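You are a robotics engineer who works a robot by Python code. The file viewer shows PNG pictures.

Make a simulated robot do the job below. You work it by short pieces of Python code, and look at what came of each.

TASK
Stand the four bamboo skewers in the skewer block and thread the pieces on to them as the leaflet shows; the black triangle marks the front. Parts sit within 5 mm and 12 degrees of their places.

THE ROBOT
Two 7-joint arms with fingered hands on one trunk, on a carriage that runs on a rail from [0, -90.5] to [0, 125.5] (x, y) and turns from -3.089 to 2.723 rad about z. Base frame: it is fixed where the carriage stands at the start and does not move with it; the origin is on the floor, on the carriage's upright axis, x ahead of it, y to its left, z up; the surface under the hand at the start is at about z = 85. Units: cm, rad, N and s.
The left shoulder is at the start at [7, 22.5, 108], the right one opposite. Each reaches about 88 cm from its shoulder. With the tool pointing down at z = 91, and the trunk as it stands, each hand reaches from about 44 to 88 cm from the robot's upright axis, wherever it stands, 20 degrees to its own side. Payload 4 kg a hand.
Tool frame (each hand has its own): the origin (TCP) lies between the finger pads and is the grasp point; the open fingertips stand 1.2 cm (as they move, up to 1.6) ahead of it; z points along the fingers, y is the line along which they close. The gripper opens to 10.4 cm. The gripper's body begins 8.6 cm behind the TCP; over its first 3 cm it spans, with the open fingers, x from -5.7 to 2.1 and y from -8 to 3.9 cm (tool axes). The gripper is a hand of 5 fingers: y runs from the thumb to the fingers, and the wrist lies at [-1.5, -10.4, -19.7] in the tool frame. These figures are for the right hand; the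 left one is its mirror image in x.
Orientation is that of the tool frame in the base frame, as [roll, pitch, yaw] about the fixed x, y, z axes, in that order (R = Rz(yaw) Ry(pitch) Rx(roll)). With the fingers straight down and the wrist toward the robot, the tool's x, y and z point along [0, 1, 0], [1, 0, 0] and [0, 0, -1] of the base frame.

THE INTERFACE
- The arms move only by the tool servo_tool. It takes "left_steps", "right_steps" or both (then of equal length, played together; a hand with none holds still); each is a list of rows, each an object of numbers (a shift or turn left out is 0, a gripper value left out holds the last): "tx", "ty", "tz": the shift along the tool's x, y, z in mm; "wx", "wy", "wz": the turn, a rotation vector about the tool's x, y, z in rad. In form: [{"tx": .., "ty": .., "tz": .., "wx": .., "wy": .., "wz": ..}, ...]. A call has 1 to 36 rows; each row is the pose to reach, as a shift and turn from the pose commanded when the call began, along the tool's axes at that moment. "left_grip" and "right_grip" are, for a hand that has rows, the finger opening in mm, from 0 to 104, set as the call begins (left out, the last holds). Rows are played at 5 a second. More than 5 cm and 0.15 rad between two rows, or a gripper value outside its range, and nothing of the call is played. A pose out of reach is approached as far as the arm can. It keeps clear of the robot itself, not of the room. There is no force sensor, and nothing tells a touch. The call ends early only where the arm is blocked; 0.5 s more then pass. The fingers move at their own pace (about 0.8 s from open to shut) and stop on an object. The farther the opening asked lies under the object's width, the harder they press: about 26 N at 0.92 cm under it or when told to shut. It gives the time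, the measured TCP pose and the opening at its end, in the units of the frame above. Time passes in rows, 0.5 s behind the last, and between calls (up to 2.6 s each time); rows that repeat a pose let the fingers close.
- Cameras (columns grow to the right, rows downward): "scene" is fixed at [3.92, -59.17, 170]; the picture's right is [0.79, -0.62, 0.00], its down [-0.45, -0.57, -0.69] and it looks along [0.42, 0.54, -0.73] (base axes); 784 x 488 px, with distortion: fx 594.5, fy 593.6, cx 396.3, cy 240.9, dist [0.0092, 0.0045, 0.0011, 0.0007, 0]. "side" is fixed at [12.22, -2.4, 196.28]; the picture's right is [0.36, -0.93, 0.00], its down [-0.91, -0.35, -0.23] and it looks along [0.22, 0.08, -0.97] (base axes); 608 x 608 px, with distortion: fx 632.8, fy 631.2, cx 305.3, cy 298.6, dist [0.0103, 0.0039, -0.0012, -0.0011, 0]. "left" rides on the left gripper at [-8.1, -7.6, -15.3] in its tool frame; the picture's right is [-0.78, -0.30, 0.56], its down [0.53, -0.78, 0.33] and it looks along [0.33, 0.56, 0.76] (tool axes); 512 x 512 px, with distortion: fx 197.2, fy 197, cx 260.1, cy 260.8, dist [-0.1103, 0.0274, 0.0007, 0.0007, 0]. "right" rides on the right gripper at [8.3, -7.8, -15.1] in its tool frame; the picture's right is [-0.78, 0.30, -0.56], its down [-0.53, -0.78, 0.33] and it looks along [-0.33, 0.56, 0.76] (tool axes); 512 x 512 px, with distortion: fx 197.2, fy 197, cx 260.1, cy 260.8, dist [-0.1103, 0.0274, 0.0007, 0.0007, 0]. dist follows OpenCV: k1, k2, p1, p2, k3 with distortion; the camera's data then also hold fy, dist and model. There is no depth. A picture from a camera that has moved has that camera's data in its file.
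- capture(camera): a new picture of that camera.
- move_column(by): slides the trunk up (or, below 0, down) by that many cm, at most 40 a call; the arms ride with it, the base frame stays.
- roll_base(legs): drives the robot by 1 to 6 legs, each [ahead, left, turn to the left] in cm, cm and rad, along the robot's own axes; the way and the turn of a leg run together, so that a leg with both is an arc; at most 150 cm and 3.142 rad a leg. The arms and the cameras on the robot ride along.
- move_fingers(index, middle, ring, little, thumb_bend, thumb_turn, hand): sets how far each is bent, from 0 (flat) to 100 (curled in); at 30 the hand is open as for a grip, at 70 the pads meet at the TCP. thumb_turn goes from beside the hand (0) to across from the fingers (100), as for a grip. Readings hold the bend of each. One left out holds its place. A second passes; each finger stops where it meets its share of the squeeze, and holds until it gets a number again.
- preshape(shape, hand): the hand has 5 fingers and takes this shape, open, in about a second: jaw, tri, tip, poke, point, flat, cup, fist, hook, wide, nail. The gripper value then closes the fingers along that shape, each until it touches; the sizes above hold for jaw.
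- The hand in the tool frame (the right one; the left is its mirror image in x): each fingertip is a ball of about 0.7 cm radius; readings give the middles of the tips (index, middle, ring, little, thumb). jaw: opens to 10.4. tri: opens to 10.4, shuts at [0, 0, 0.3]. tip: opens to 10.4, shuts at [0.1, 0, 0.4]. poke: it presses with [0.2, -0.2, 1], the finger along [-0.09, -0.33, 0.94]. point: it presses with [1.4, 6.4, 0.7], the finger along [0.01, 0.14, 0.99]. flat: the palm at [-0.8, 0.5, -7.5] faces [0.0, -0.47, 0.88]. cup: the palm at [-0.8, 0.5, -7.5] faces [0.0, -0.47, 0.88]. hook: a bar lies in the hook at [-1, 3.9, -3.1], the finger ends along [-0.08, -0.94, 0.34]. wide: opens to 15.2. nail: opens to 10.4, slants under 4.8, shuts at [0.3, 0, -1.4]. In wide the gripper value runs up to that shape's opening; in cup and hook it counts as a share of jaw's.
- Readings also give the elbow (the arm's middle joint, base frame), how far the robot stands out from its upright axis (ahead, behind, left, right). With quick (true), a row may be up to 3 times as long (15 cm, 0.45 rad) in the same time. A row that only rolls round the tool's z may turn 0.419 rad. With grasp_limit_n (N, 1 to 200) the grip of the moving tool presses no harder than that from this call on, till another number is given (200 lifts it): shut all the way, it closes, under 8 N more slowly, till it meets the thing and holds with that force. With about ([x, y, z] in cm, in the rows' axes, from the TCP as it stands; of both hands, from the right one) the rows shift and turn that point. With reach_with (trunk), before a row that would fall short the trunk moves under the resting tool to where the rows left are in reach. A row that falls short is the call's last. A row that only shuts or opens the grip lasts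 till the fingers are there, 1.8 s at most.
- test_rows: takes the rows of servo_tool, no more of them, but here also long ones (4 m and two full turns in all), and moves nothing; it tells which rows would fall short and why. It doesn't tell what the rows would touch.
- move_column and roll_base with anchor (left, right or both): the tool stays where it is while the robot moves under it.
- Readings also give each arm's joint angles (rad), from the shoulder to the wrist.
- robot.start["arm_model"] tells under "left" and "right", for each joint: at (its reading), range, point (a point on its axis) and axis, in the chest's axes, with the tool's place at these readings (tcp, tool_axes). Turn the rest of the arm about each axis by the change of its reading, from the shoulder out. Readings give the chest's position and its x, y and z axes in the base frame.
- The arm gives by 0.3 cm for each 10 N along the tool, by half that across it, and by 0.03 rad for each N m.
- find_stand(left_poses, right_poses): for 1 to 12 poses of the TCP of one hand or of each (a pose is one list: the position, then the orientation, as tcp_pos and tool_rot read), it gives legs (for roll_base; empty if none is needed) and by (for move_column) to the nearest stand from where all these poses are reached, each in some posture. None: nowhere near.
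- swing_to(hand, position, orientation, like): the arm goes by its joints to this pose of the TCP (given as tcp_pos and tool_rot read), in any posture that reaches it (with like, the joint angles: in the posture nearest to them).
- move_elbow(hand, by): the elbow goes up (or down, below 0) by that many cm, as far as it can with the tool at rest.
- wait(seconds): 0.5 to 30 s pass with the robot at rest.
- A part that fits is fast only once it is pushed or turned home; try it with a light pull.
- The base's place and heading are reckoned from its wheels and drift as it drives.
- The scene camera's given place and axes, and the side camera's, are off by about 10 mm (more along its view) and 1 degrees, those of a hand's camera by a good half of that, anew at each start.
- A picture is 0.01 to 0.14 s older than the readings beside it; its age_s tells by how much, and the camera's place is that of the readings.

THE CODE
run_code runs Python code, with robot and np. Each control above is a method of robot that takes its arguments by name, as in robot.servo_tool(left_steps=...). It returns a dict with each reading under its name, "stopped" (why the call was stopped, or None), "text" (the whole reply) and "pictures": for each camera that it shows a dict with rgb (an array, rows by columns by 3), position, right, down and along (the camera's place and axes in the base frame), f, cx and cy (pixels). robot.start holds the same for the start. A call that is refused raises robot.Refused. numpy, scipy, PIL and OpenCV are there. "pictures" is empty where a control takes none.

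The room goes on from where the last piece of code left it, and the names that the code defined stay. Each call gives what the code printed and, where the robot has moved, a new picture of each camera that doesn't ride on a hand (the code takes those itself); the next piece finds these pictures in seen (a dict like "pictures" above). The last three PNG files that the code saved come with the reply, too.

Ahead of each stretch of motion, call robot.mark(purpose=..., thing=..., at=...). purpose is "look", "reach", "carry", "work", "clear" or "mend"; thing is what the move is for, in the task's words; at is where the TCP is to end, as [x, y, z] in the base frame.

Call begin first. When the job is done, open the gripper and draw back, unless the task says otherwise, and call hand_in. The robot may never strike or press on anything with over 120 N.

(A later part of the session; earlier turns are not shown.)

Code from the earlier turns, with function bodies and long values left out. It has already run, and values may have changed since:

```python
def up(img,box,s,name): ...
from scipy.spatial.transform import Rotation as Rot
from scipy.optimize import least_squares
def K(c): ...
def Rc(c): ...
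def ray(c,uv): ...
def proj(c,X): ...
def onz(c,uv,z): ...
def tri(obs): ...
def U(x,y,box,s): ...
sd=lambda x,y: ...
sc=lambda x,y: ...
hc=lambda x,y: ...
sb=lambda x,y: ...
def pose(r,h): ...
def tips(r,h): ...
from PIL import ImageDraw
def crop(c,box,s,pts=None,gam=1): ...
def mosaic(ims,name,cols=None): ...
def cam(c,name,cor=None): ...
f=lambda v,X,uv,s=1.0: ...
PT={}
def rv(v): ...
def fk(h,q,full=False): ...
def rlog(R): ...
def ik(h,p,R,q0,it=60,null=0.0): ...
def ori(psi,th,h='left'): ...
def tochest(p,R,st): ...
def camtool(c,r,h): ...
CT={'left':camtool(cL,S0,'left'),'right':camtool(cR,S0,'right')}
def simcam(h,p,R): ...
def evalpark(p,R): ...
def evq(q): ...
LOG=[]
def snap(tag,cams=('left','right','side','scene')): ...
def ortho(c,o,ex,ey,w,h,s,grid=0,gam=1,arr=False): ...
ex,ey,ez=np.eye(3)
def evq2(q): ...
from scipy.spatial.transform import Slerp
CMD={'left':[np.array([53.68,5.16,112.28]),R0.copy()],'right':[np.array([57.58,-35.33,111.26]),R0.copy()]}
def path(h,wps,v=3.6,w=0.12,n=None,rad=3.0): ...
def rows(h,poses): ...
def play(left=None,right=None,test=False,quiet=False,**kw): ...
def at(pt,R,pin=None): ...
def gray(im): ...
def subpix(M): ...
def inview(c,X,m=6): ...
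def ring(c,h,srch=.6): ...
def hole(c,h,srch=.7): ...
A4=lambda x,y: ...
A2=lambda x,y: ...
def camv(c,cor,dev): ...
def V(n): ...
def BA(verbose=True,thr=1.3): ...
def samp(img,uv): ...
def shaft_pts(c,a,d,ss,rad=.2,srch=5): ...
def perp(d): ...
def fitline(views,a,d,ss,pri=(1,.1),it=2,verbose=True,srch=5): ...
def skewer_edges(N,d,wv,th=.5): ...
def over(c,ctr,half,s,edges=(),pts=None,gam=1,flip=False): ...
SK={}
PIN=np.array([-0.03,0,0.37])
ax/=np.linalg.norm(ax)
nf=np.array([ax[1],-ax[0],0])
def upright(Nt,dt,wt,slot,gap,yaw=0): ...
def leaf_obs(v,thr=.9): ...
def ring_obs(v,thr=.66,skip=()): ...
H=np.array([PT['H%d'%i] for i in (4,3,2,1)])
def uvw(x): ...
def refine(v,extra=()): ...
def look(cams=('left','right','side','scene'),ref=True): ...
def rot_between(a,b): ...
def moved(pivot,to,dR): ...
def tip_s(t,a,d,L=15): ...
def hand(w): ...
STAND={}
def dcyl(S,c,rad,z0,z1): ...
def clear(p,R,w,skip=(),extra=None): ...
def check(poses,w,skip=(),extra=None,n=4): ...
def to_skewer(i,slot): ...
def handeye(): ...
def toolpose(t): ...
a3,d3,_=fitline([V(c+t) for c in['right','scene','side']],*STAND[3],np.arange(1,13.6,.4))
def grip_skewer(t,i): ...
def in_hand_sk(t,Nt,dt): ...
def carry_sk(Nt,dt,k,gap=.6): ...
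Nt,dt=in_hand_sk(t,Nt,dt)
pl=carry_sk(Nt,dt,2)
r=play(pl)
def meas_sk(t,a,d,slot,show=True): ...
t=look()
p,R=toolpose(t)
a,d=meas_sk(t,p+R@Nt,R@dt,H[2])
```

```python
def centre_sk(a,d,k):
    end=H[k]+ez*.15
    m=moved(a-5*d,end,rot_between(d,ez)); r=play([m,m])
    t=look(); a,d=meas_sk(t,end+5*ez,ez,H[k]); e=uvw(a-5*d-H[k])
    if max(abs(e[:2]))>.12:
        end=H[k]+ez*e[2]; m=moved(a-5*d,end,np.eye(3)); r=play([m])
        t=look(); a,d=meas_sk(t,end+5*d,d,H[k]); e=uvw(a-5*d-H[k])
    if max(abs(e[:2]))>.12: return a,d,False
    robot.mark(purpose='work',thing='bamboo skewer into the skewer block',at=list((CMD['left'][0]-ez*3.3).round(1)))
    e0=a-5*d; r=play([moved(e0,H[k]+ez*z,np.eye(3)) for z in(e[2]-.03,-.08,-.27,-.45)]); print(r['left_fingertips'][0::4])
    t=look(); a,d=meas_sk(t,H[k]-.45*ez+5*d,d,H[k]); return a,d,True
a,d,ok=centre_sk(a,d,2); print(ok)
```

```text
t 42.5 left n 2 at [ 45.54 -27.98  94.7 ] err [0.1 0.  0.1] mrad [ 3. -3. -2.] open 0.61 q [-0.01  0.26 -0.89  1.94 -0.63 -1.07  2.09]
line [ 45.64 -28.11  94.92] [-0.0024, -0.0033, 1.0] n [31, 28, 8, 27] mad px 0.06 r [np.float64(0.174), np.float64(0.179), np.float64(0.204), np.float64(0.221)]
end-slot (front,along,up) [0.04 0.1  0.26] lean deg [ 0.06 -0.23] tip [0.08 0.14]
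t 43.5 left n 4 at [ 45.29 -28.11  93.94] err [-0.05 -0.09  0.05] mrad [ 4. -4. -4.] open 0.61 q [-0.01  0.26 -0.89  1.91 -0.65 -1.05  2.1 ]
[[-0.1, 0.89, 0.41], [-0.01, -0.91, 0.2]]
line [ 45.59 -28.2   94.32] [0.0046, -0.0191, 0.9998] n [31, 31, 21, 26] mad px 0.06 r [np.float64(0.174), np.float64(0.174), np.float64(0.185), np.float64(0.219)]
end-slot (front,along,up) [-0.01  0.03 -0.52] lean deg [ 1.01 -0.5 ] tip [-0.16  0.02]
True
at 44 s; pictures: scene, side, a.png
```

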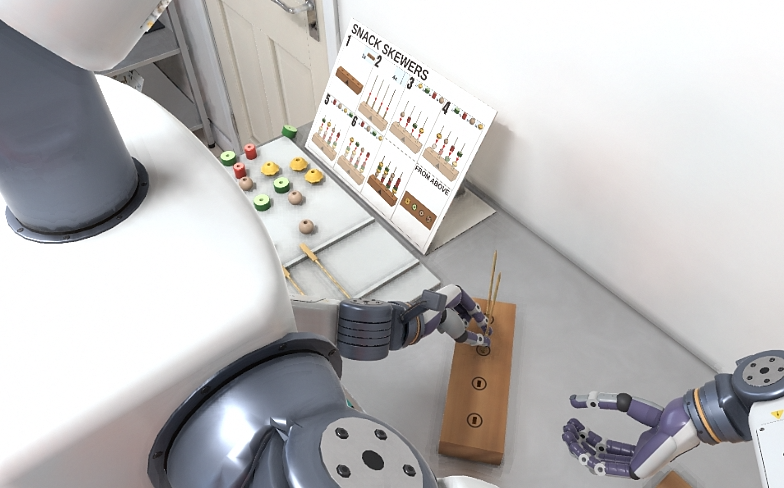

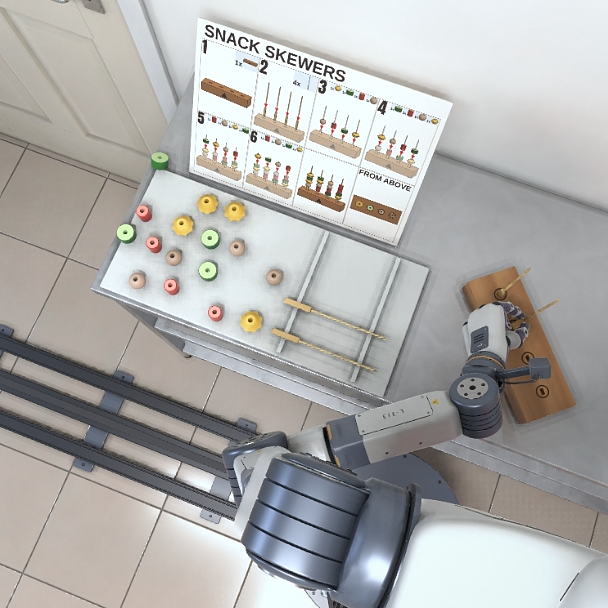

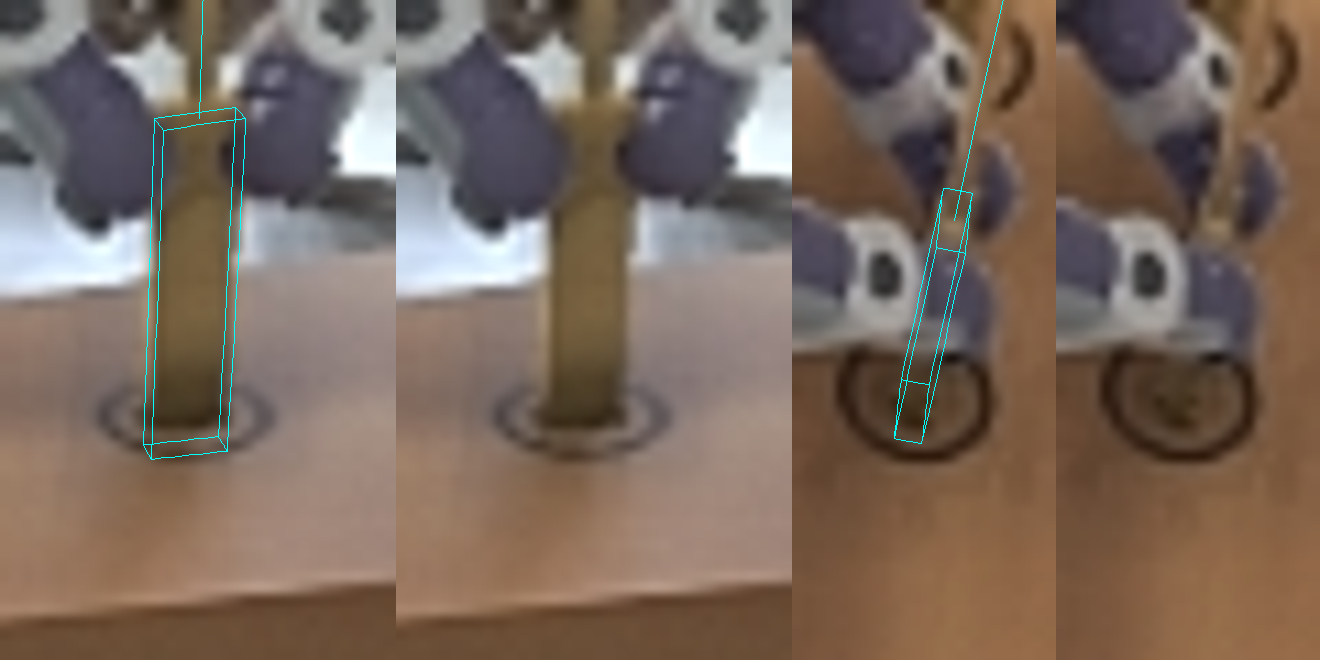

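```python
def push_home(a,d,k):
    p,R=CMD['left']; dz=(a-5*d-H[k])[2]+3.28; off=(H[k]-a)*[.6,.6,0]
    r=play(path('left',[(p+off-ez*dz,R)],v=.6)); print(r['left_fingertips'][0::4])
    t=look(); a,d=meas_sk(t,a+off-ez*(dz-.2),d,H[k],False); STAND[k]=(a,d); return (a-5*d-H[k])[2]
dep=push_home(a,d,2)
if dep<-2.9:
    pl,g,Rp=to_skewer(3,2); print(len(pl),check(pl,2.6),check(pl[3:],2.6))
    robot.mark(purpose='reach',thing='third bamboo skewer',at=list(at(g,Rp).round(1)))
    r=play(pl,left_grip=26); t=look()
    p,R=toolpose(t); print('pinch',p+R@PIN)
    a,d,_=fitline([V(c+t) for c in['left','right','scene','side']],*SK[3],np.arange(1,13.6,.4))
    a1,d1,_=fitline([V('left'+t)],*SK[3],np.arange(1,13.6,.4),pri=(.1,.002))
    mosaic([over(V('left'+t),g,45,7,skewer_edges(a1,d1,np.cross(ez,d1),.4),None,.7),over(V('right'+t),H[2]+ez*9,(80,80),4,flip=True)],'a.png')
```

```text
t 45.2 left n 7 at [ 45.22 -28.04  91.2 ] err [-0.09 -0.06  0.07] mrad [ 3. -6. -3.] open 0.61 q [-0.03  0.26 -0.88  1.83 -0.69 -0.98  2.16]
[[-0.1, 0.89, 0.41], [0.0, -0.99, 0.28]]
line [ 45.53 -28.1   91.69] [-0.002, -0.0004, 1.0] n [25, 30, 14, 18] mad px 0.05 r [np.float64(0.174), np.float64(0.182), np.float64(0.269), np.float64(0.23)]
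end-slot (front,along,up) [-0.03  0.01 -3.06] lean deg [-0.06 -0.1 ] tip [0.02 0.02]
20 [('block', (0.3, 0)), ('S2', (0.98, 0)), ('table', (1.8, 19)), ('S3', (2.07, 0))] [('table', (1.8, 16)), ('block', (2.38, 0)), ('S2', (3.2, 0)), ('S3', (3.98, 0))]
t 49.6 left n 20 at [36.34  6.42 88.7 ] err [ 0.17  0.04 -0.02] mrad [-1. -4.  1.] open 2.78 q [ 0.14  0.9  -1.11  2.06 -0.39 -1.6   0.95]
pinch [36.13  6.7  88.49]
line [36.15  5.85 87.2 ] [-0.005, -0.9999, -0.0109] n [32, 7, 27, 10] mad px 0.07 r [np.float64(0.187), np.float64(0.326), np.float64(0.274), np.float64(0.34)]
line [36.07  5.85 87.28] [-0.0097, -0.9999, -0.0066] n [32] mad px 0.09 r [np.float64(0.183)]
at 50 s; pictures: scene, side, a.png
```

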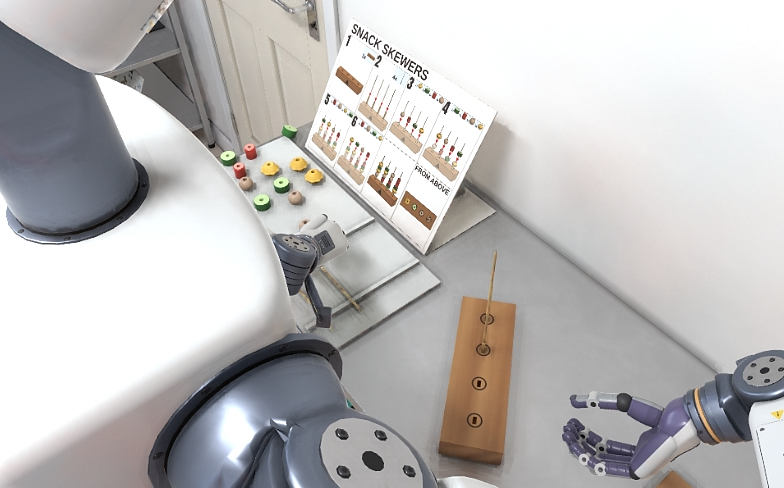

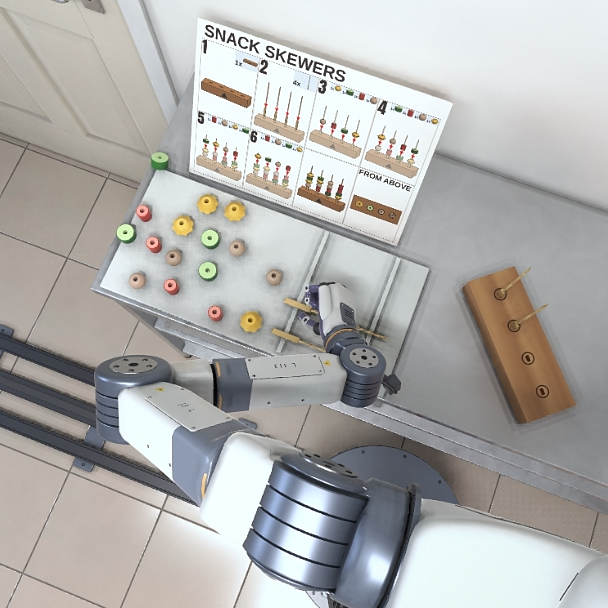

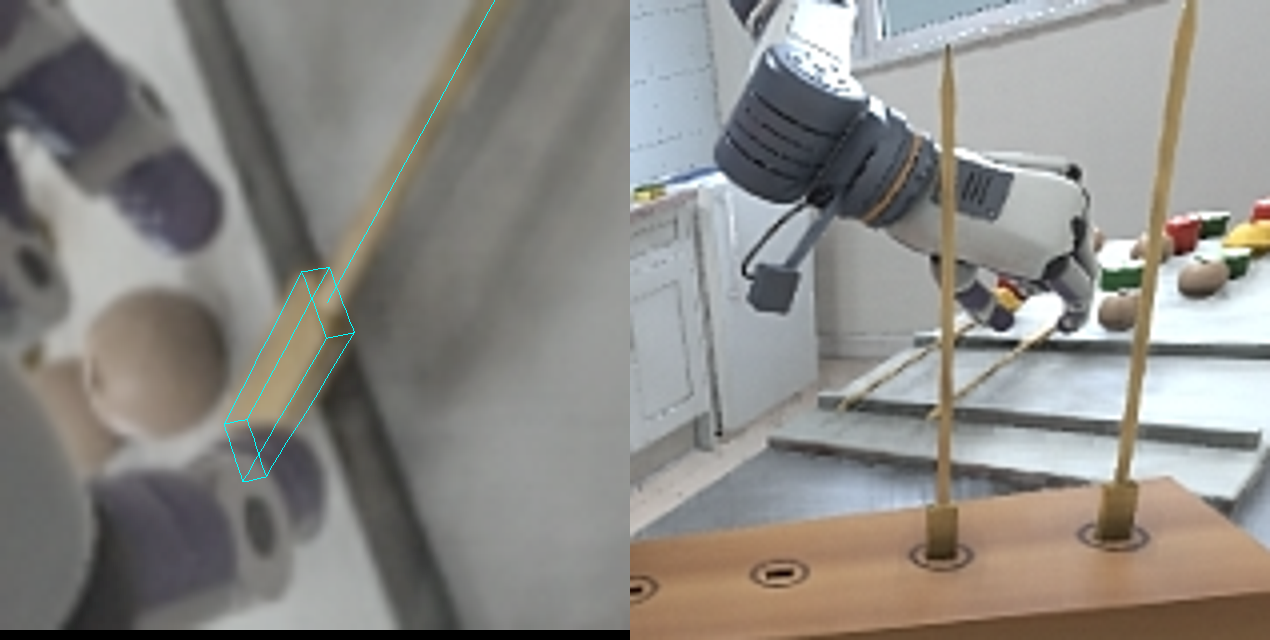

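```python
t,Nt,dt=grip_skewer(t,3)
Nt,dt=in_hand_sk(t,Nt,dt); Nt=Nt+[-.07,.1,.08]; print(Nt,dt)
pl=carry_sk(Nt,dt,1)
```

```text
line [36.17  5.85 87.18] [-0.0069, -0.9999, -0.0088] n [32, 7, 27, 10] mad px 0.08 r [np.float64(0.186), np.float64(0.326), np.float64(0.274), np.float64(0.34)]
delta [ 0.04 -0.1  -1.3 ]
t 50.4 left n 2 at [36.17  6.5  87.58] err [-0.05  0.22  0.16] mrad [-0. -4.  1.] open 1.94 q [ 0.13  0.88 -1.11  2.02 -0.41 -1.57  0.97]
t 52.0 left n 1 at [36.19  6.48 87.58] err [-0.03  0.2   0.16] mrad [-3. -5. -1.] open 0.45 q [ 0.13  0.88 -1.11  2.02 -0.41 -1.57  0.97]
[[-0.35, -0.26, 0.0], [0.65, 0.22, -0.17]]
line [37.16  5.84 87.27] [-0.2858, -0.9582, -0.0134] n [0, 0, 19] mad px 0.04 r [np.float64(0.22)]
in hand [-0.52  1.05 -0.2 ] [-0.72 -0.27 -0.63]
[-0.16  0.1  -1.62] [-0.96  0.   -0.28]
23 [('table', (-3.45, 0)), ('block', (0.3, 22)), ('S2', (1.74, 22)), ('B4', (4.85, 0))] [('block', (1.36, 17)), ('table', (2.51, 0)), ('S2', (2.79, 17)), ('S3', (7.86, 17))] every row is in reach
left fingertips at the last pose, as n
at 52 s; pictures: scene, side, a.png
```

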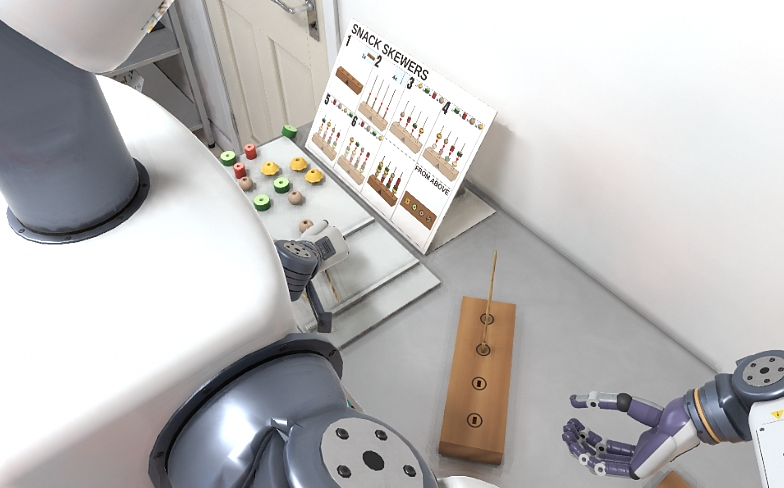

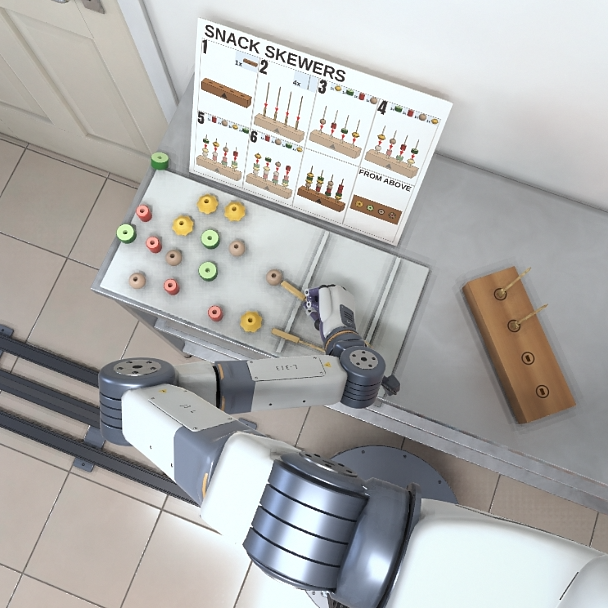

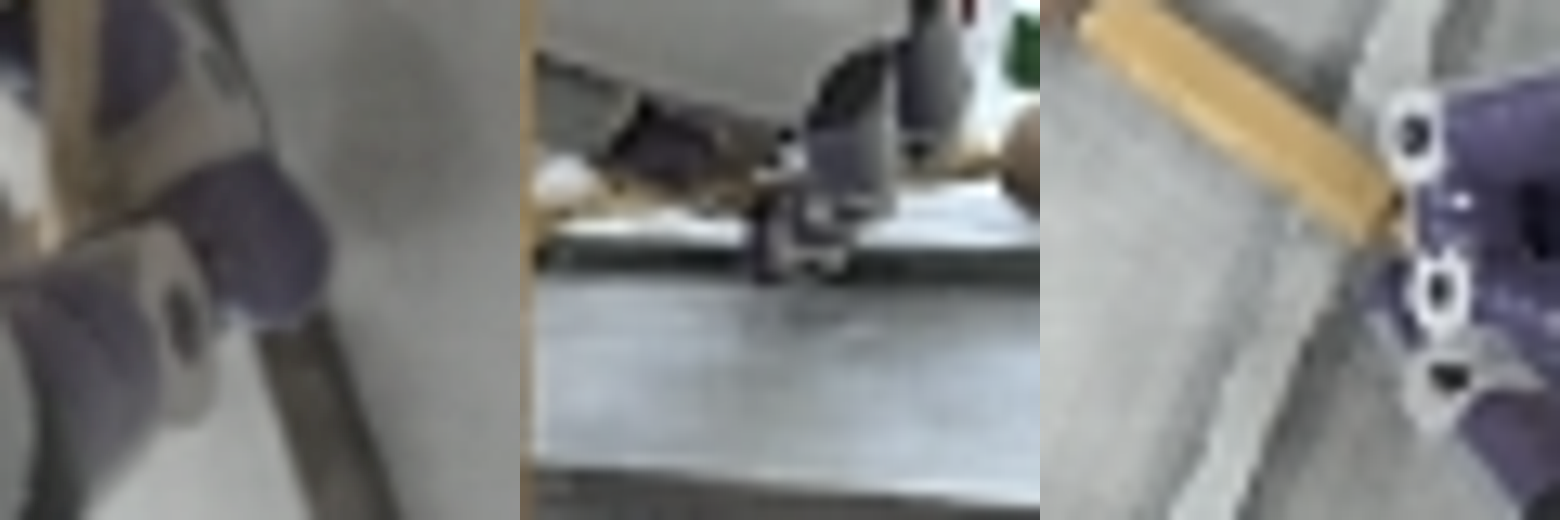

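```python
crop(V('left'+t),(100,100,420,420),3.5,gam=.8).save('a.png')
mosaic([over(V('right'+t),[35,4,88],(50,30),8,flip=True),over(V('side'+t),[35,4,88],(50,40),8)],'b.png',1)
print(LOG[-2]['left_fingertips'],LOG[-1]['left_bend'])
```

```text
[[-0.09, 1.37, 0.44], [0.84, -0.4, -4.85], [2.48, -0.69, -5.56], [3.61, -0.8, -6.19], [-0.02, -1.6, 0.21]] [73.0, 97.0, 99.0, 100.0, 72.0, 100.0]
at 52 s; pictures: a.png, b.png
```

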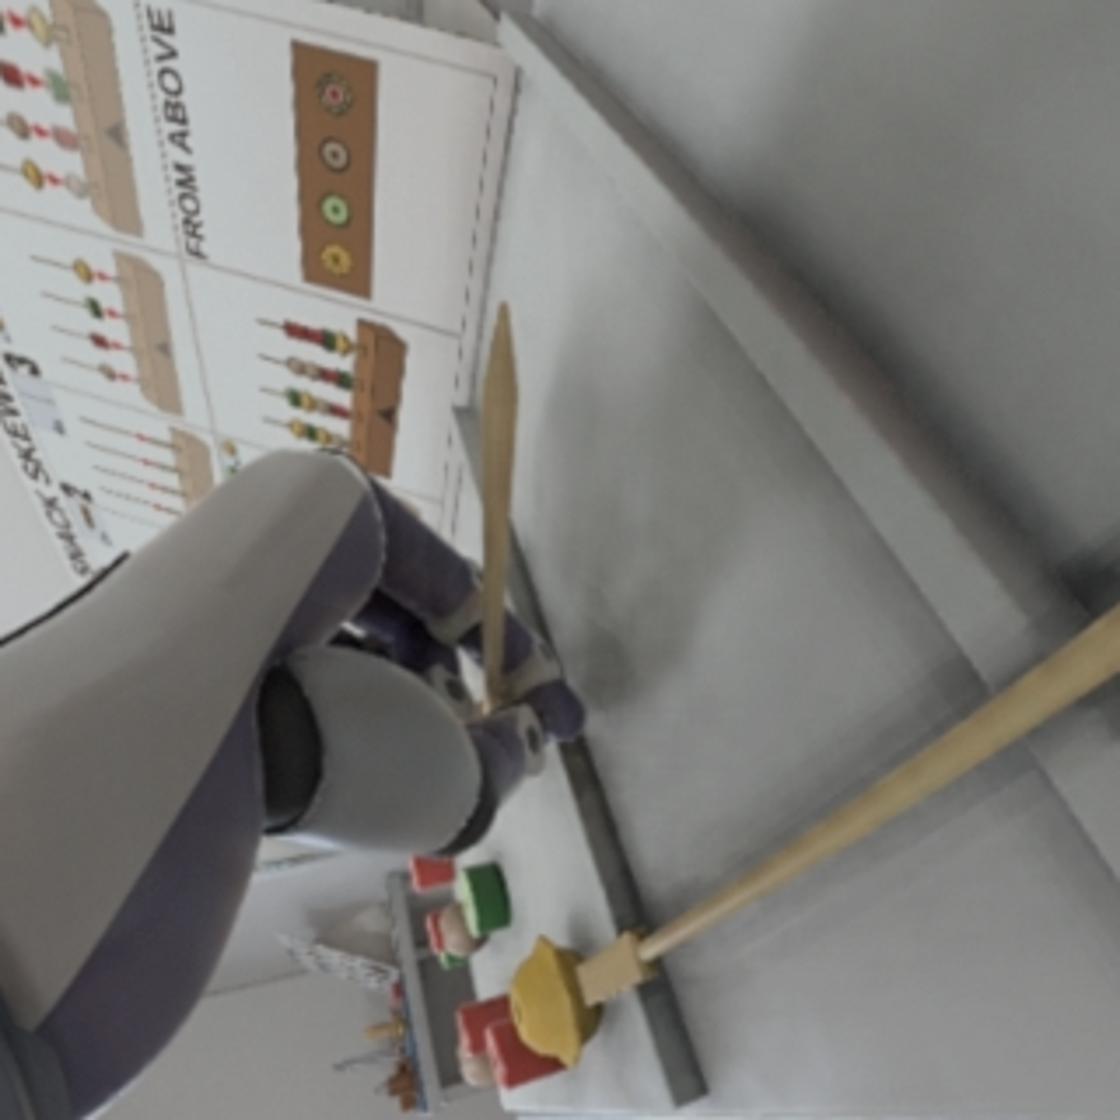

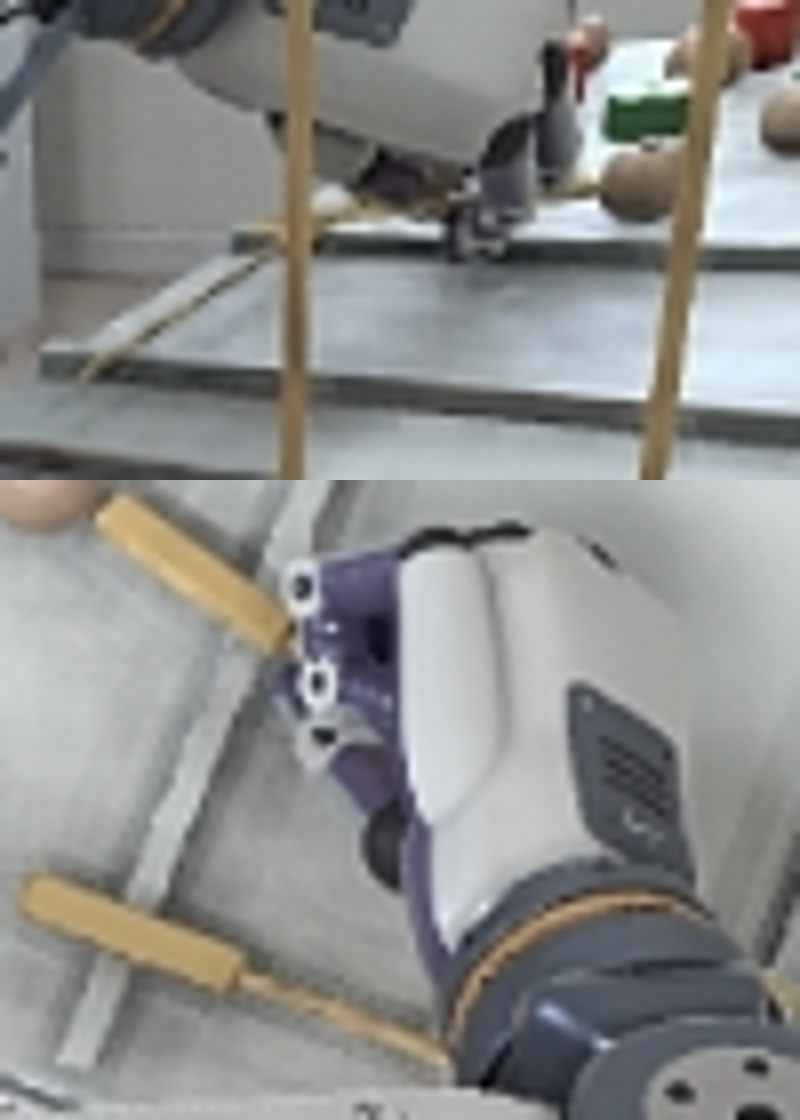

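```python
cs,cr,cl=V('side'+t),V('right'+t),V('left'+t)
def cropuv(c,ctr,half,s,x,y,flip=False):
    u,v=proj(c,ctr)[0].round().astype(int); hx,hy=half
    if flip: x=2*hx*s-1-x; y=2*hy*s-1-y
    return np.array(U(x,y,(u-hx,v-hy),s))
o_end=cropuv(cs,[35,4,88],(50,40),8,108,30); o_sh=cropuv(cs,[35,4,88],(50,40),8,283,158)
o_tip=np.array(U(503,300,(100,100),3.5)); o_l=[U(497,600,(100,100),3.5),U(495,690,(100,100),3.5)]
o_rt=cropuv(cr,[35,4,88],(50,30),8,232,229,True); o_r=[cropuv(cr,[35,4,88],(50,30),8,*q,True) for q in[(420,208),(585,187)]]
def L(x): d=np.array([x[3],-1,x[4]]); return x[:3],d/np.linalg.norm(d)
def res(x):
    a,d=L(x); o=[proj(cs,a-5*d)[0]-o_end,proj(cs,a)[0]-o_sh,proj(cl,a+15*d)[0]-o_tip,.3*(proj(cr,a+15*d)[0]-o_rt)]
    for c,us in((cl,o_l),(cr,o_r)):
        n=np.cross(a-c['position'],d); n/=np.linalg.norm(n); o.append(np.array([ray(c,u)[1]@n*c['f'] for u in us]))
    return np.concatenate(o)
s=least_squares(res,[36.5,8,88,-.3,.1]); a,d=L(s.x); print(s.fun); print('shoulder',a,'d',d,'end',a-5*d,'tip',a+15*d)
p,R=toolpose(t); print('tips',p+np.array(LOG[-1]['left_fingertips'])[[0,4]]@R.T); print('in tool',R.T@(a-p),R.T@d)
ims=[]
for roll in(0,45,90,135):
    w=rv(d*np.radians(roll))@perp(d)[0]
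    ims+=[over(cs,a-2.5*d,18,10,skewer_edges(a,d,w,.4))]
mosaic(ims+[over(cs,a-2.5*d,18,10),over(cr,a-2.5*d,15,12,flip=True),over(V('scene'+t),a-2.5*d,18,10),over(cl,a,30,6,skewer_edges(a,d,perp(d)[0],.4),gam=.7)],'a.png',4)
print(hole(cs,PT['B4']),PT['B4'])
```

```text
[-0.13  1.17  0.6  -1.17  0.04  0.09 -0.05 -0.42  0.16  0.    0.29 -0.17]
shoulder [37.68  7.69 88.5 ] d [-0.23 -0.96  0.18] end [38.81 12.48 87.6 ] tip [34.27 -6.66 91.2 ]
tips [[35.85  6.13 87.23]
 [36.34  6.75 88.02]]
in tool [1.68 1.55 0.12] [-0.59 -0.21 -0.78]
(array([273.21, 275.07]), 0.9558550119400024, array([39.51, 14.4 , 88.44])) [39.48 14.4  88.44]
at 52 s; pictures: a.png
```

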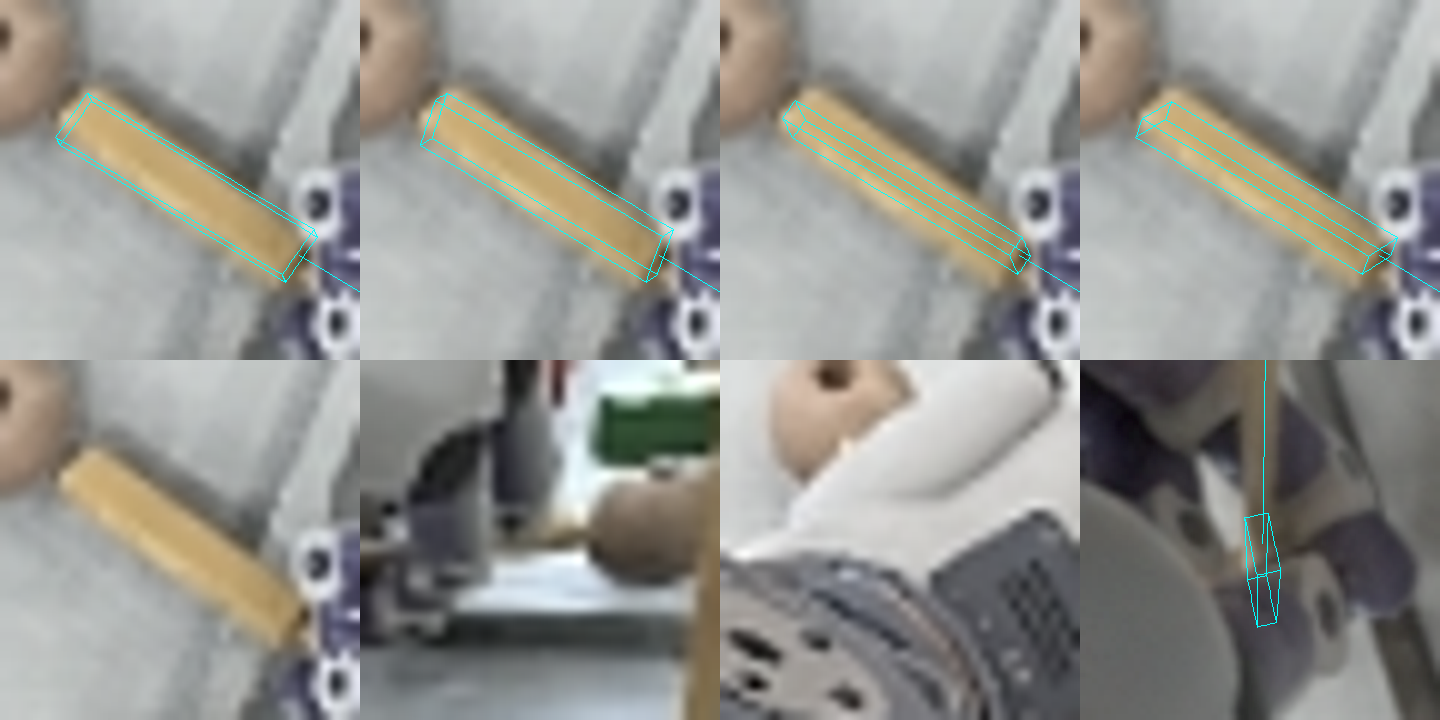

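```python
p,R=CMD['left']; tgt=p+[-.3,-1.8,-.3]
robot.mark(purpose='mend',thing='third bamboo skewer back on its rails',at=list(tgt.round(1)))
r=play(path('left',[(tgt,R)],v=.45)); print(r['left_fingertips'][0::4])
t=look()
mosaic([crop(V('left'+t),(100,100,420,420),2,gam=.8),over(V('side'+t),[35,4,88],(50,40),8)],'a.png')
```

```text
t 53.7 left n 6 at [36.03  4.61 87.11] err [ 0.11  0.13 -0.01] mrad [-3. -5. -1.] open 0.0 q [ 0.13  0.83 -1.13  2.01 -0.43 -1.61  0.96]
[[-0.32, -0.26, 0.09], [0.69, 0.22, -0.01]]
at 54 s; pictures: scene, side, a.png
```

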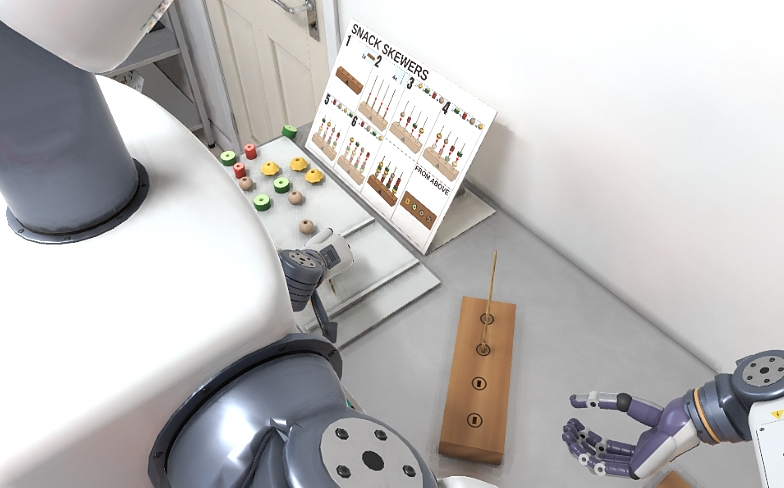

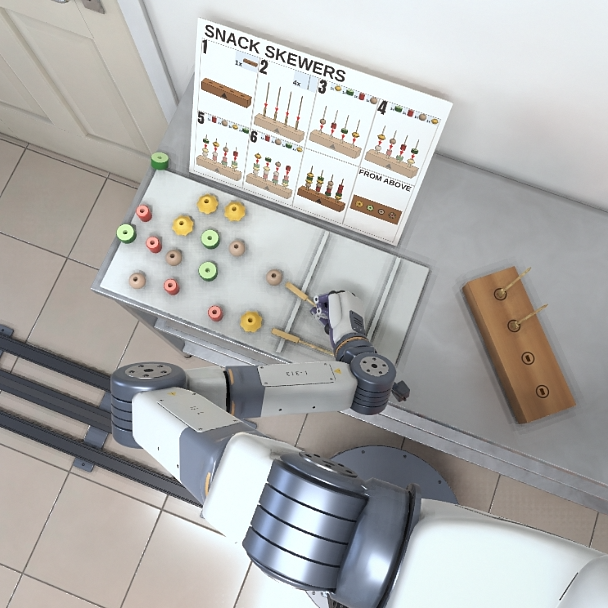

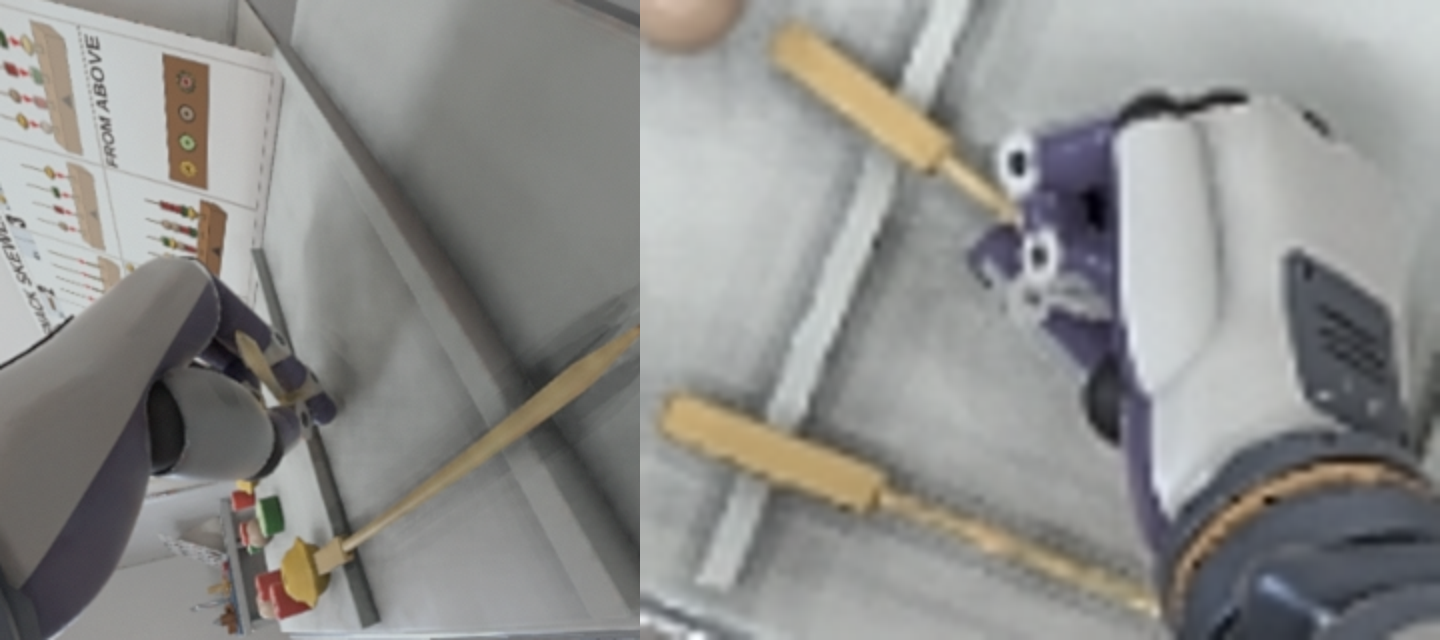

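```python
p,R=CMD['left']
r=play([(p,R),(p,R)],left_grip=32); print(r['left_fingertips'][0::4])
t=look()
mosaic([crop(V('left'+t),(200,50,512,420),2,gam=.8),over(V('side'+t),[35,2,88],(60,45),7)],'a.png')
```

```text
t 55.1 left n 2 at [36.03  4.62 87.12] err [0.11 0.14 0.  ] mrad [-3. -5. -1.] open 3.15 q [ 0.13  0.83 -1.12  2.01 -0.43 -1.61  0.95]
[[0.04, 2.25, 0.43], [0.0, -2.47, 0.3]]
at 55 s; pictures: scene, side, a.png
```

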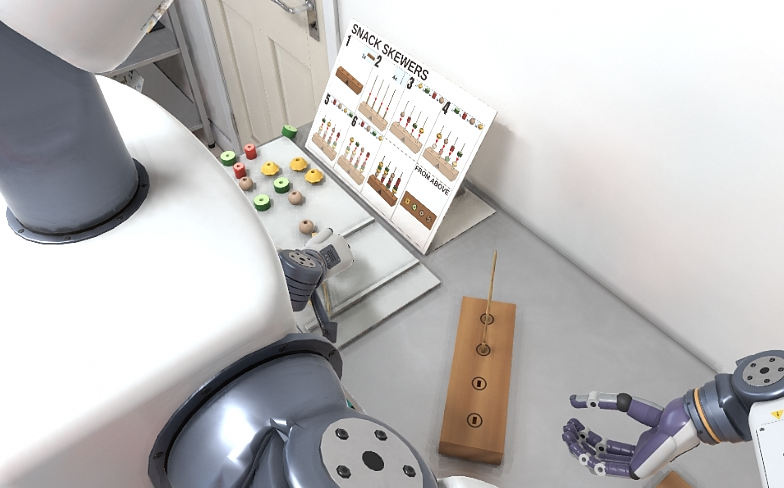

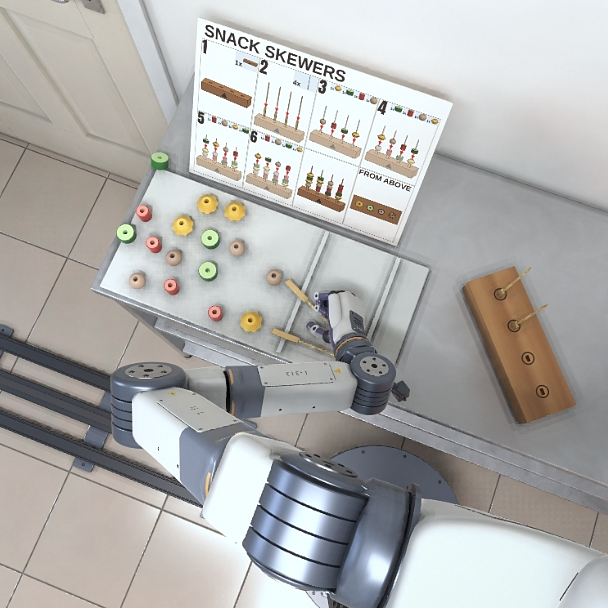

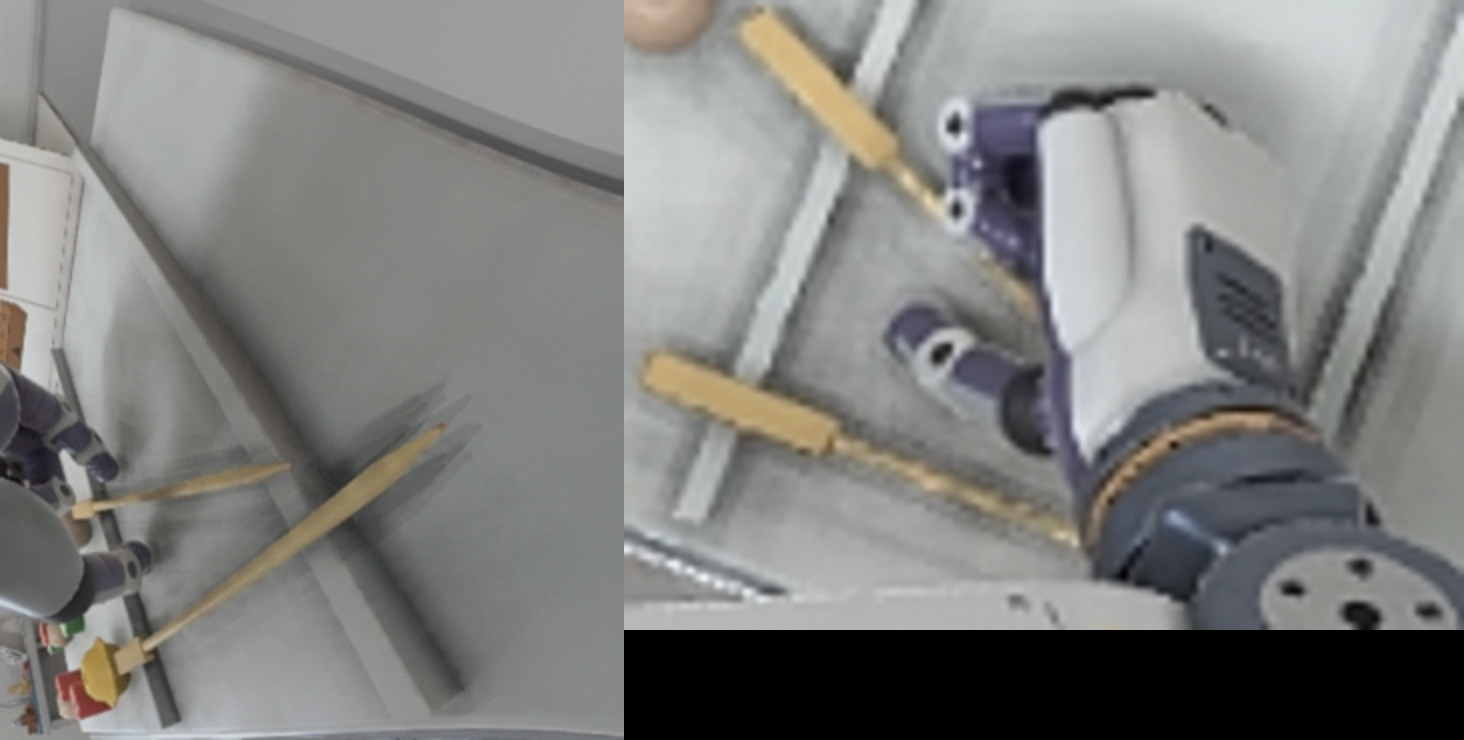

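```python
cs,cr,cl=V('side'+t),V('right'+t),V('left'+t)
e_=onz(cs,cropuv(cs,[35,2,88],(60,45),7,752-624,22),87.3); s_=onz(cs,cropuv(cs,[35,2,88],(60,45),7,884-624,157),87.3); tp=onz(cl,U(292,466,(200,50),2),87.2); print(e_,s_,tp)
d=(tp-e_)*[1,1,0]; d/=np.linalg.norm(d)
a,d,_=fitline([cl,cs,cr],s_*[1,1,0]+[0,0,87.2],d,np.arange(.6,13.6,.3),pri=(.3,.02))
p,R=toolpose(t); print('pinch',p+R@PIN)
im=ortho(cs,[37,8,87.2],-ey,ex,14,10,80,1); dr=ImageDraw.Draw(im)
im.save('a.png')
mosaic([over(cl,a,50,7,skewer_edges(a,d,np.cross(ez,d),.4),gam=.7),ortho(V('side8'),[37,8,87.0],-ey,ex,7,7,100,1)],'b.png')
```

```text
[39.69 11.88 87.3 ] [37.54  7.41 87.3 ] [31.11 -6.21 87.2 ]
line [37.6   7.39 87.2 ] [-0.4281, -0.9036, -0.0112] n [37, 10, 23] mad px 0.13 r [np.float64(0.184), np.float64(0.326), np.float64(0.372)]
pinch [35.81  4.83 86.83]
at 55 s; pictures: a.png, b.png
```

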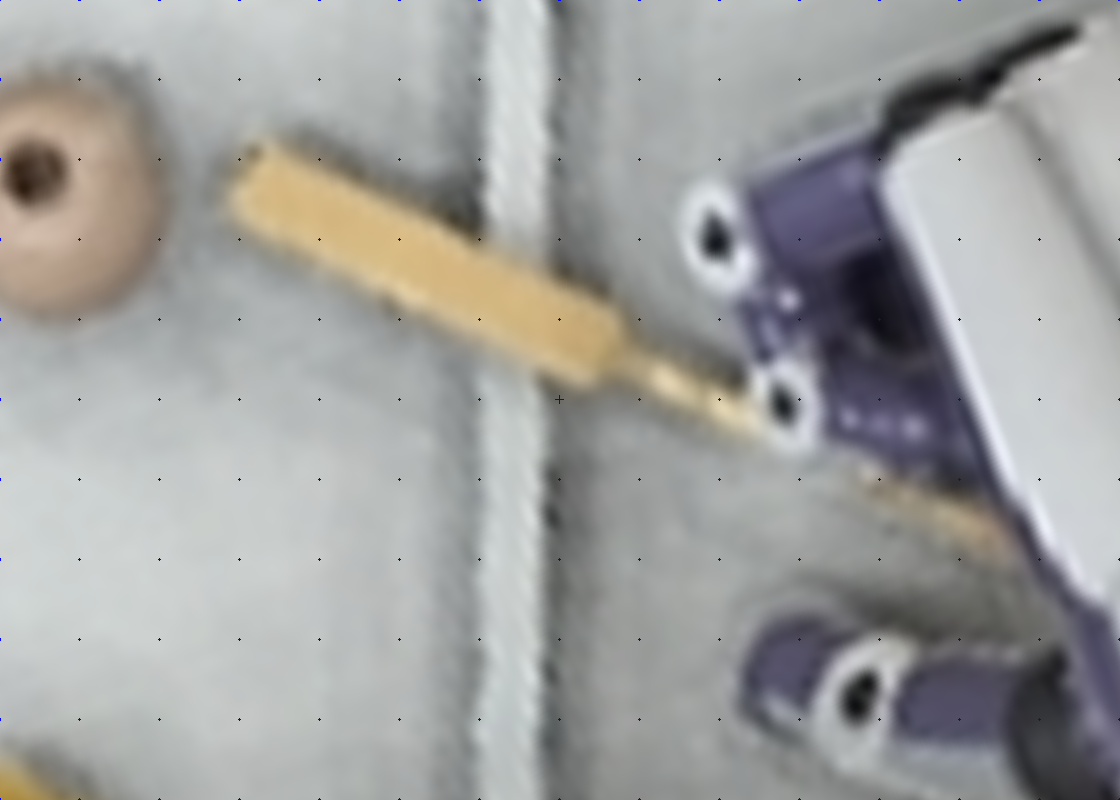

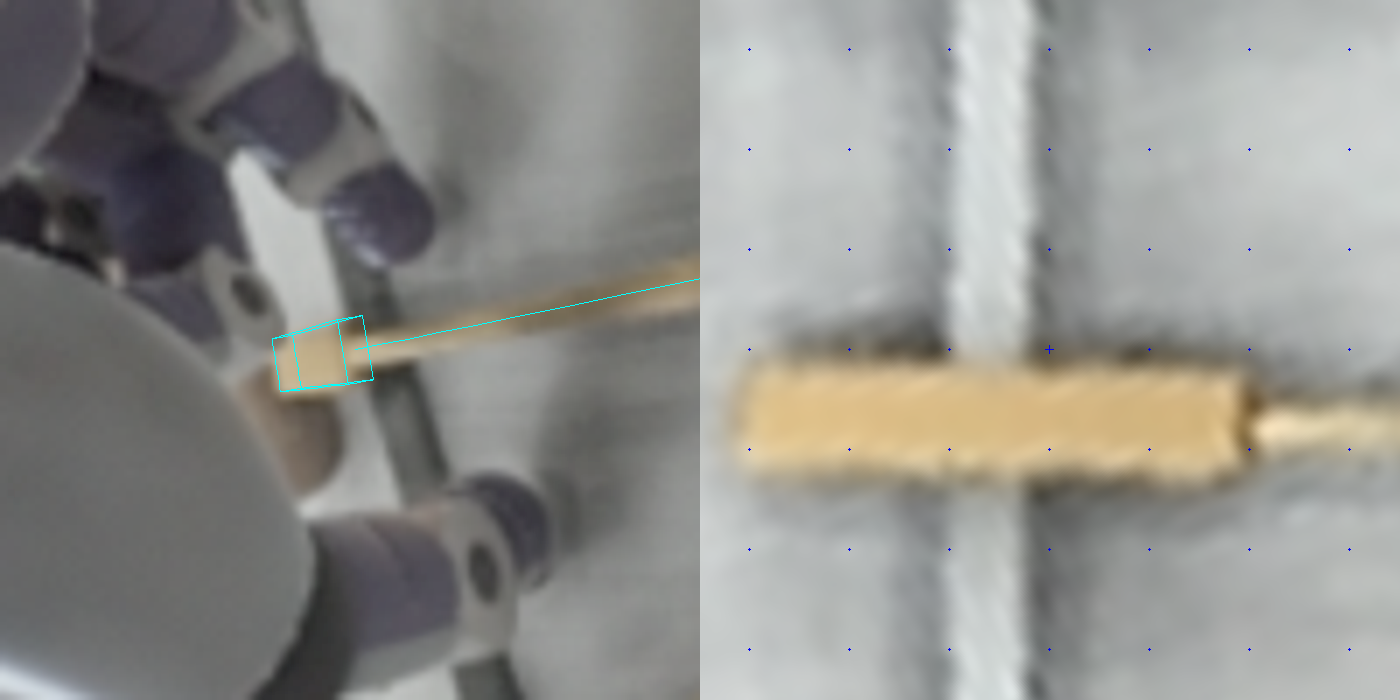

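```python
p,R=toolpose(t); pin=p+R@PIN; s_=(pin[1]-a[1])/d[1]; g=a+d*s_+[0,0,.08]; print(g)
pc,Rc_=CMD['left']; dl=g-pin
robot.mark(purpose='mend',thing='third bamboo skewer back on its rails',at=list((pc+dl).round(1)))
r=play([(pc+dl,Rc_)]*2,left_grip=24)
t=look(('left',)); p,R=toolpose(t); a1,d1,_=fitline([V('left'+t)],a,d,np.arange(.6,13.6,.3),pri=(.1,.005)); print(p+R@PIN,a1+d1*s_)
r=play([(pc+dl,Rc_)],left_grip=1,grasp_limit_n=4); print(r['left_fingertips'][0::4])
t=look()
mosaic([crop(V('left'+t),(200,50,512,420),2,gam=.8),over(V('side'+t),[35,2,88],(60,45),7)],'a.png')
```

```text
[36.39  4.83 87.25]
t 56.0 left n 2 at [36.44  4.41 87.43] err [-0.06 -0.07 -0.11] mrad [-3. -5. -1.] open 1.98 q [ 0.14  0.82 -1.12  2.01 -0.42 -1.61  0.94]
line [38.03  7.18 87.2 ] [-0.4272, -0.9041, -0.0112] n [8] mad px 1.37 r [np.float64(0.236)]
[36.33  4.73 87.21] [36.82  4.62 87.17]
t 57.4 left n 1 at [36.45  4.41 87.41] err [-0.05 -0.07 -0.13] mrad [-3. -5. -1.] open 0.01 q [ 0.14  0.82 -1.12  2.01 -0.42 -1.61  0.94]
[[-0.18, 0.83, 0.49], [-0.05, -0.57, 0.31]]
at 57 s; pictures: scene, side, a.png
```

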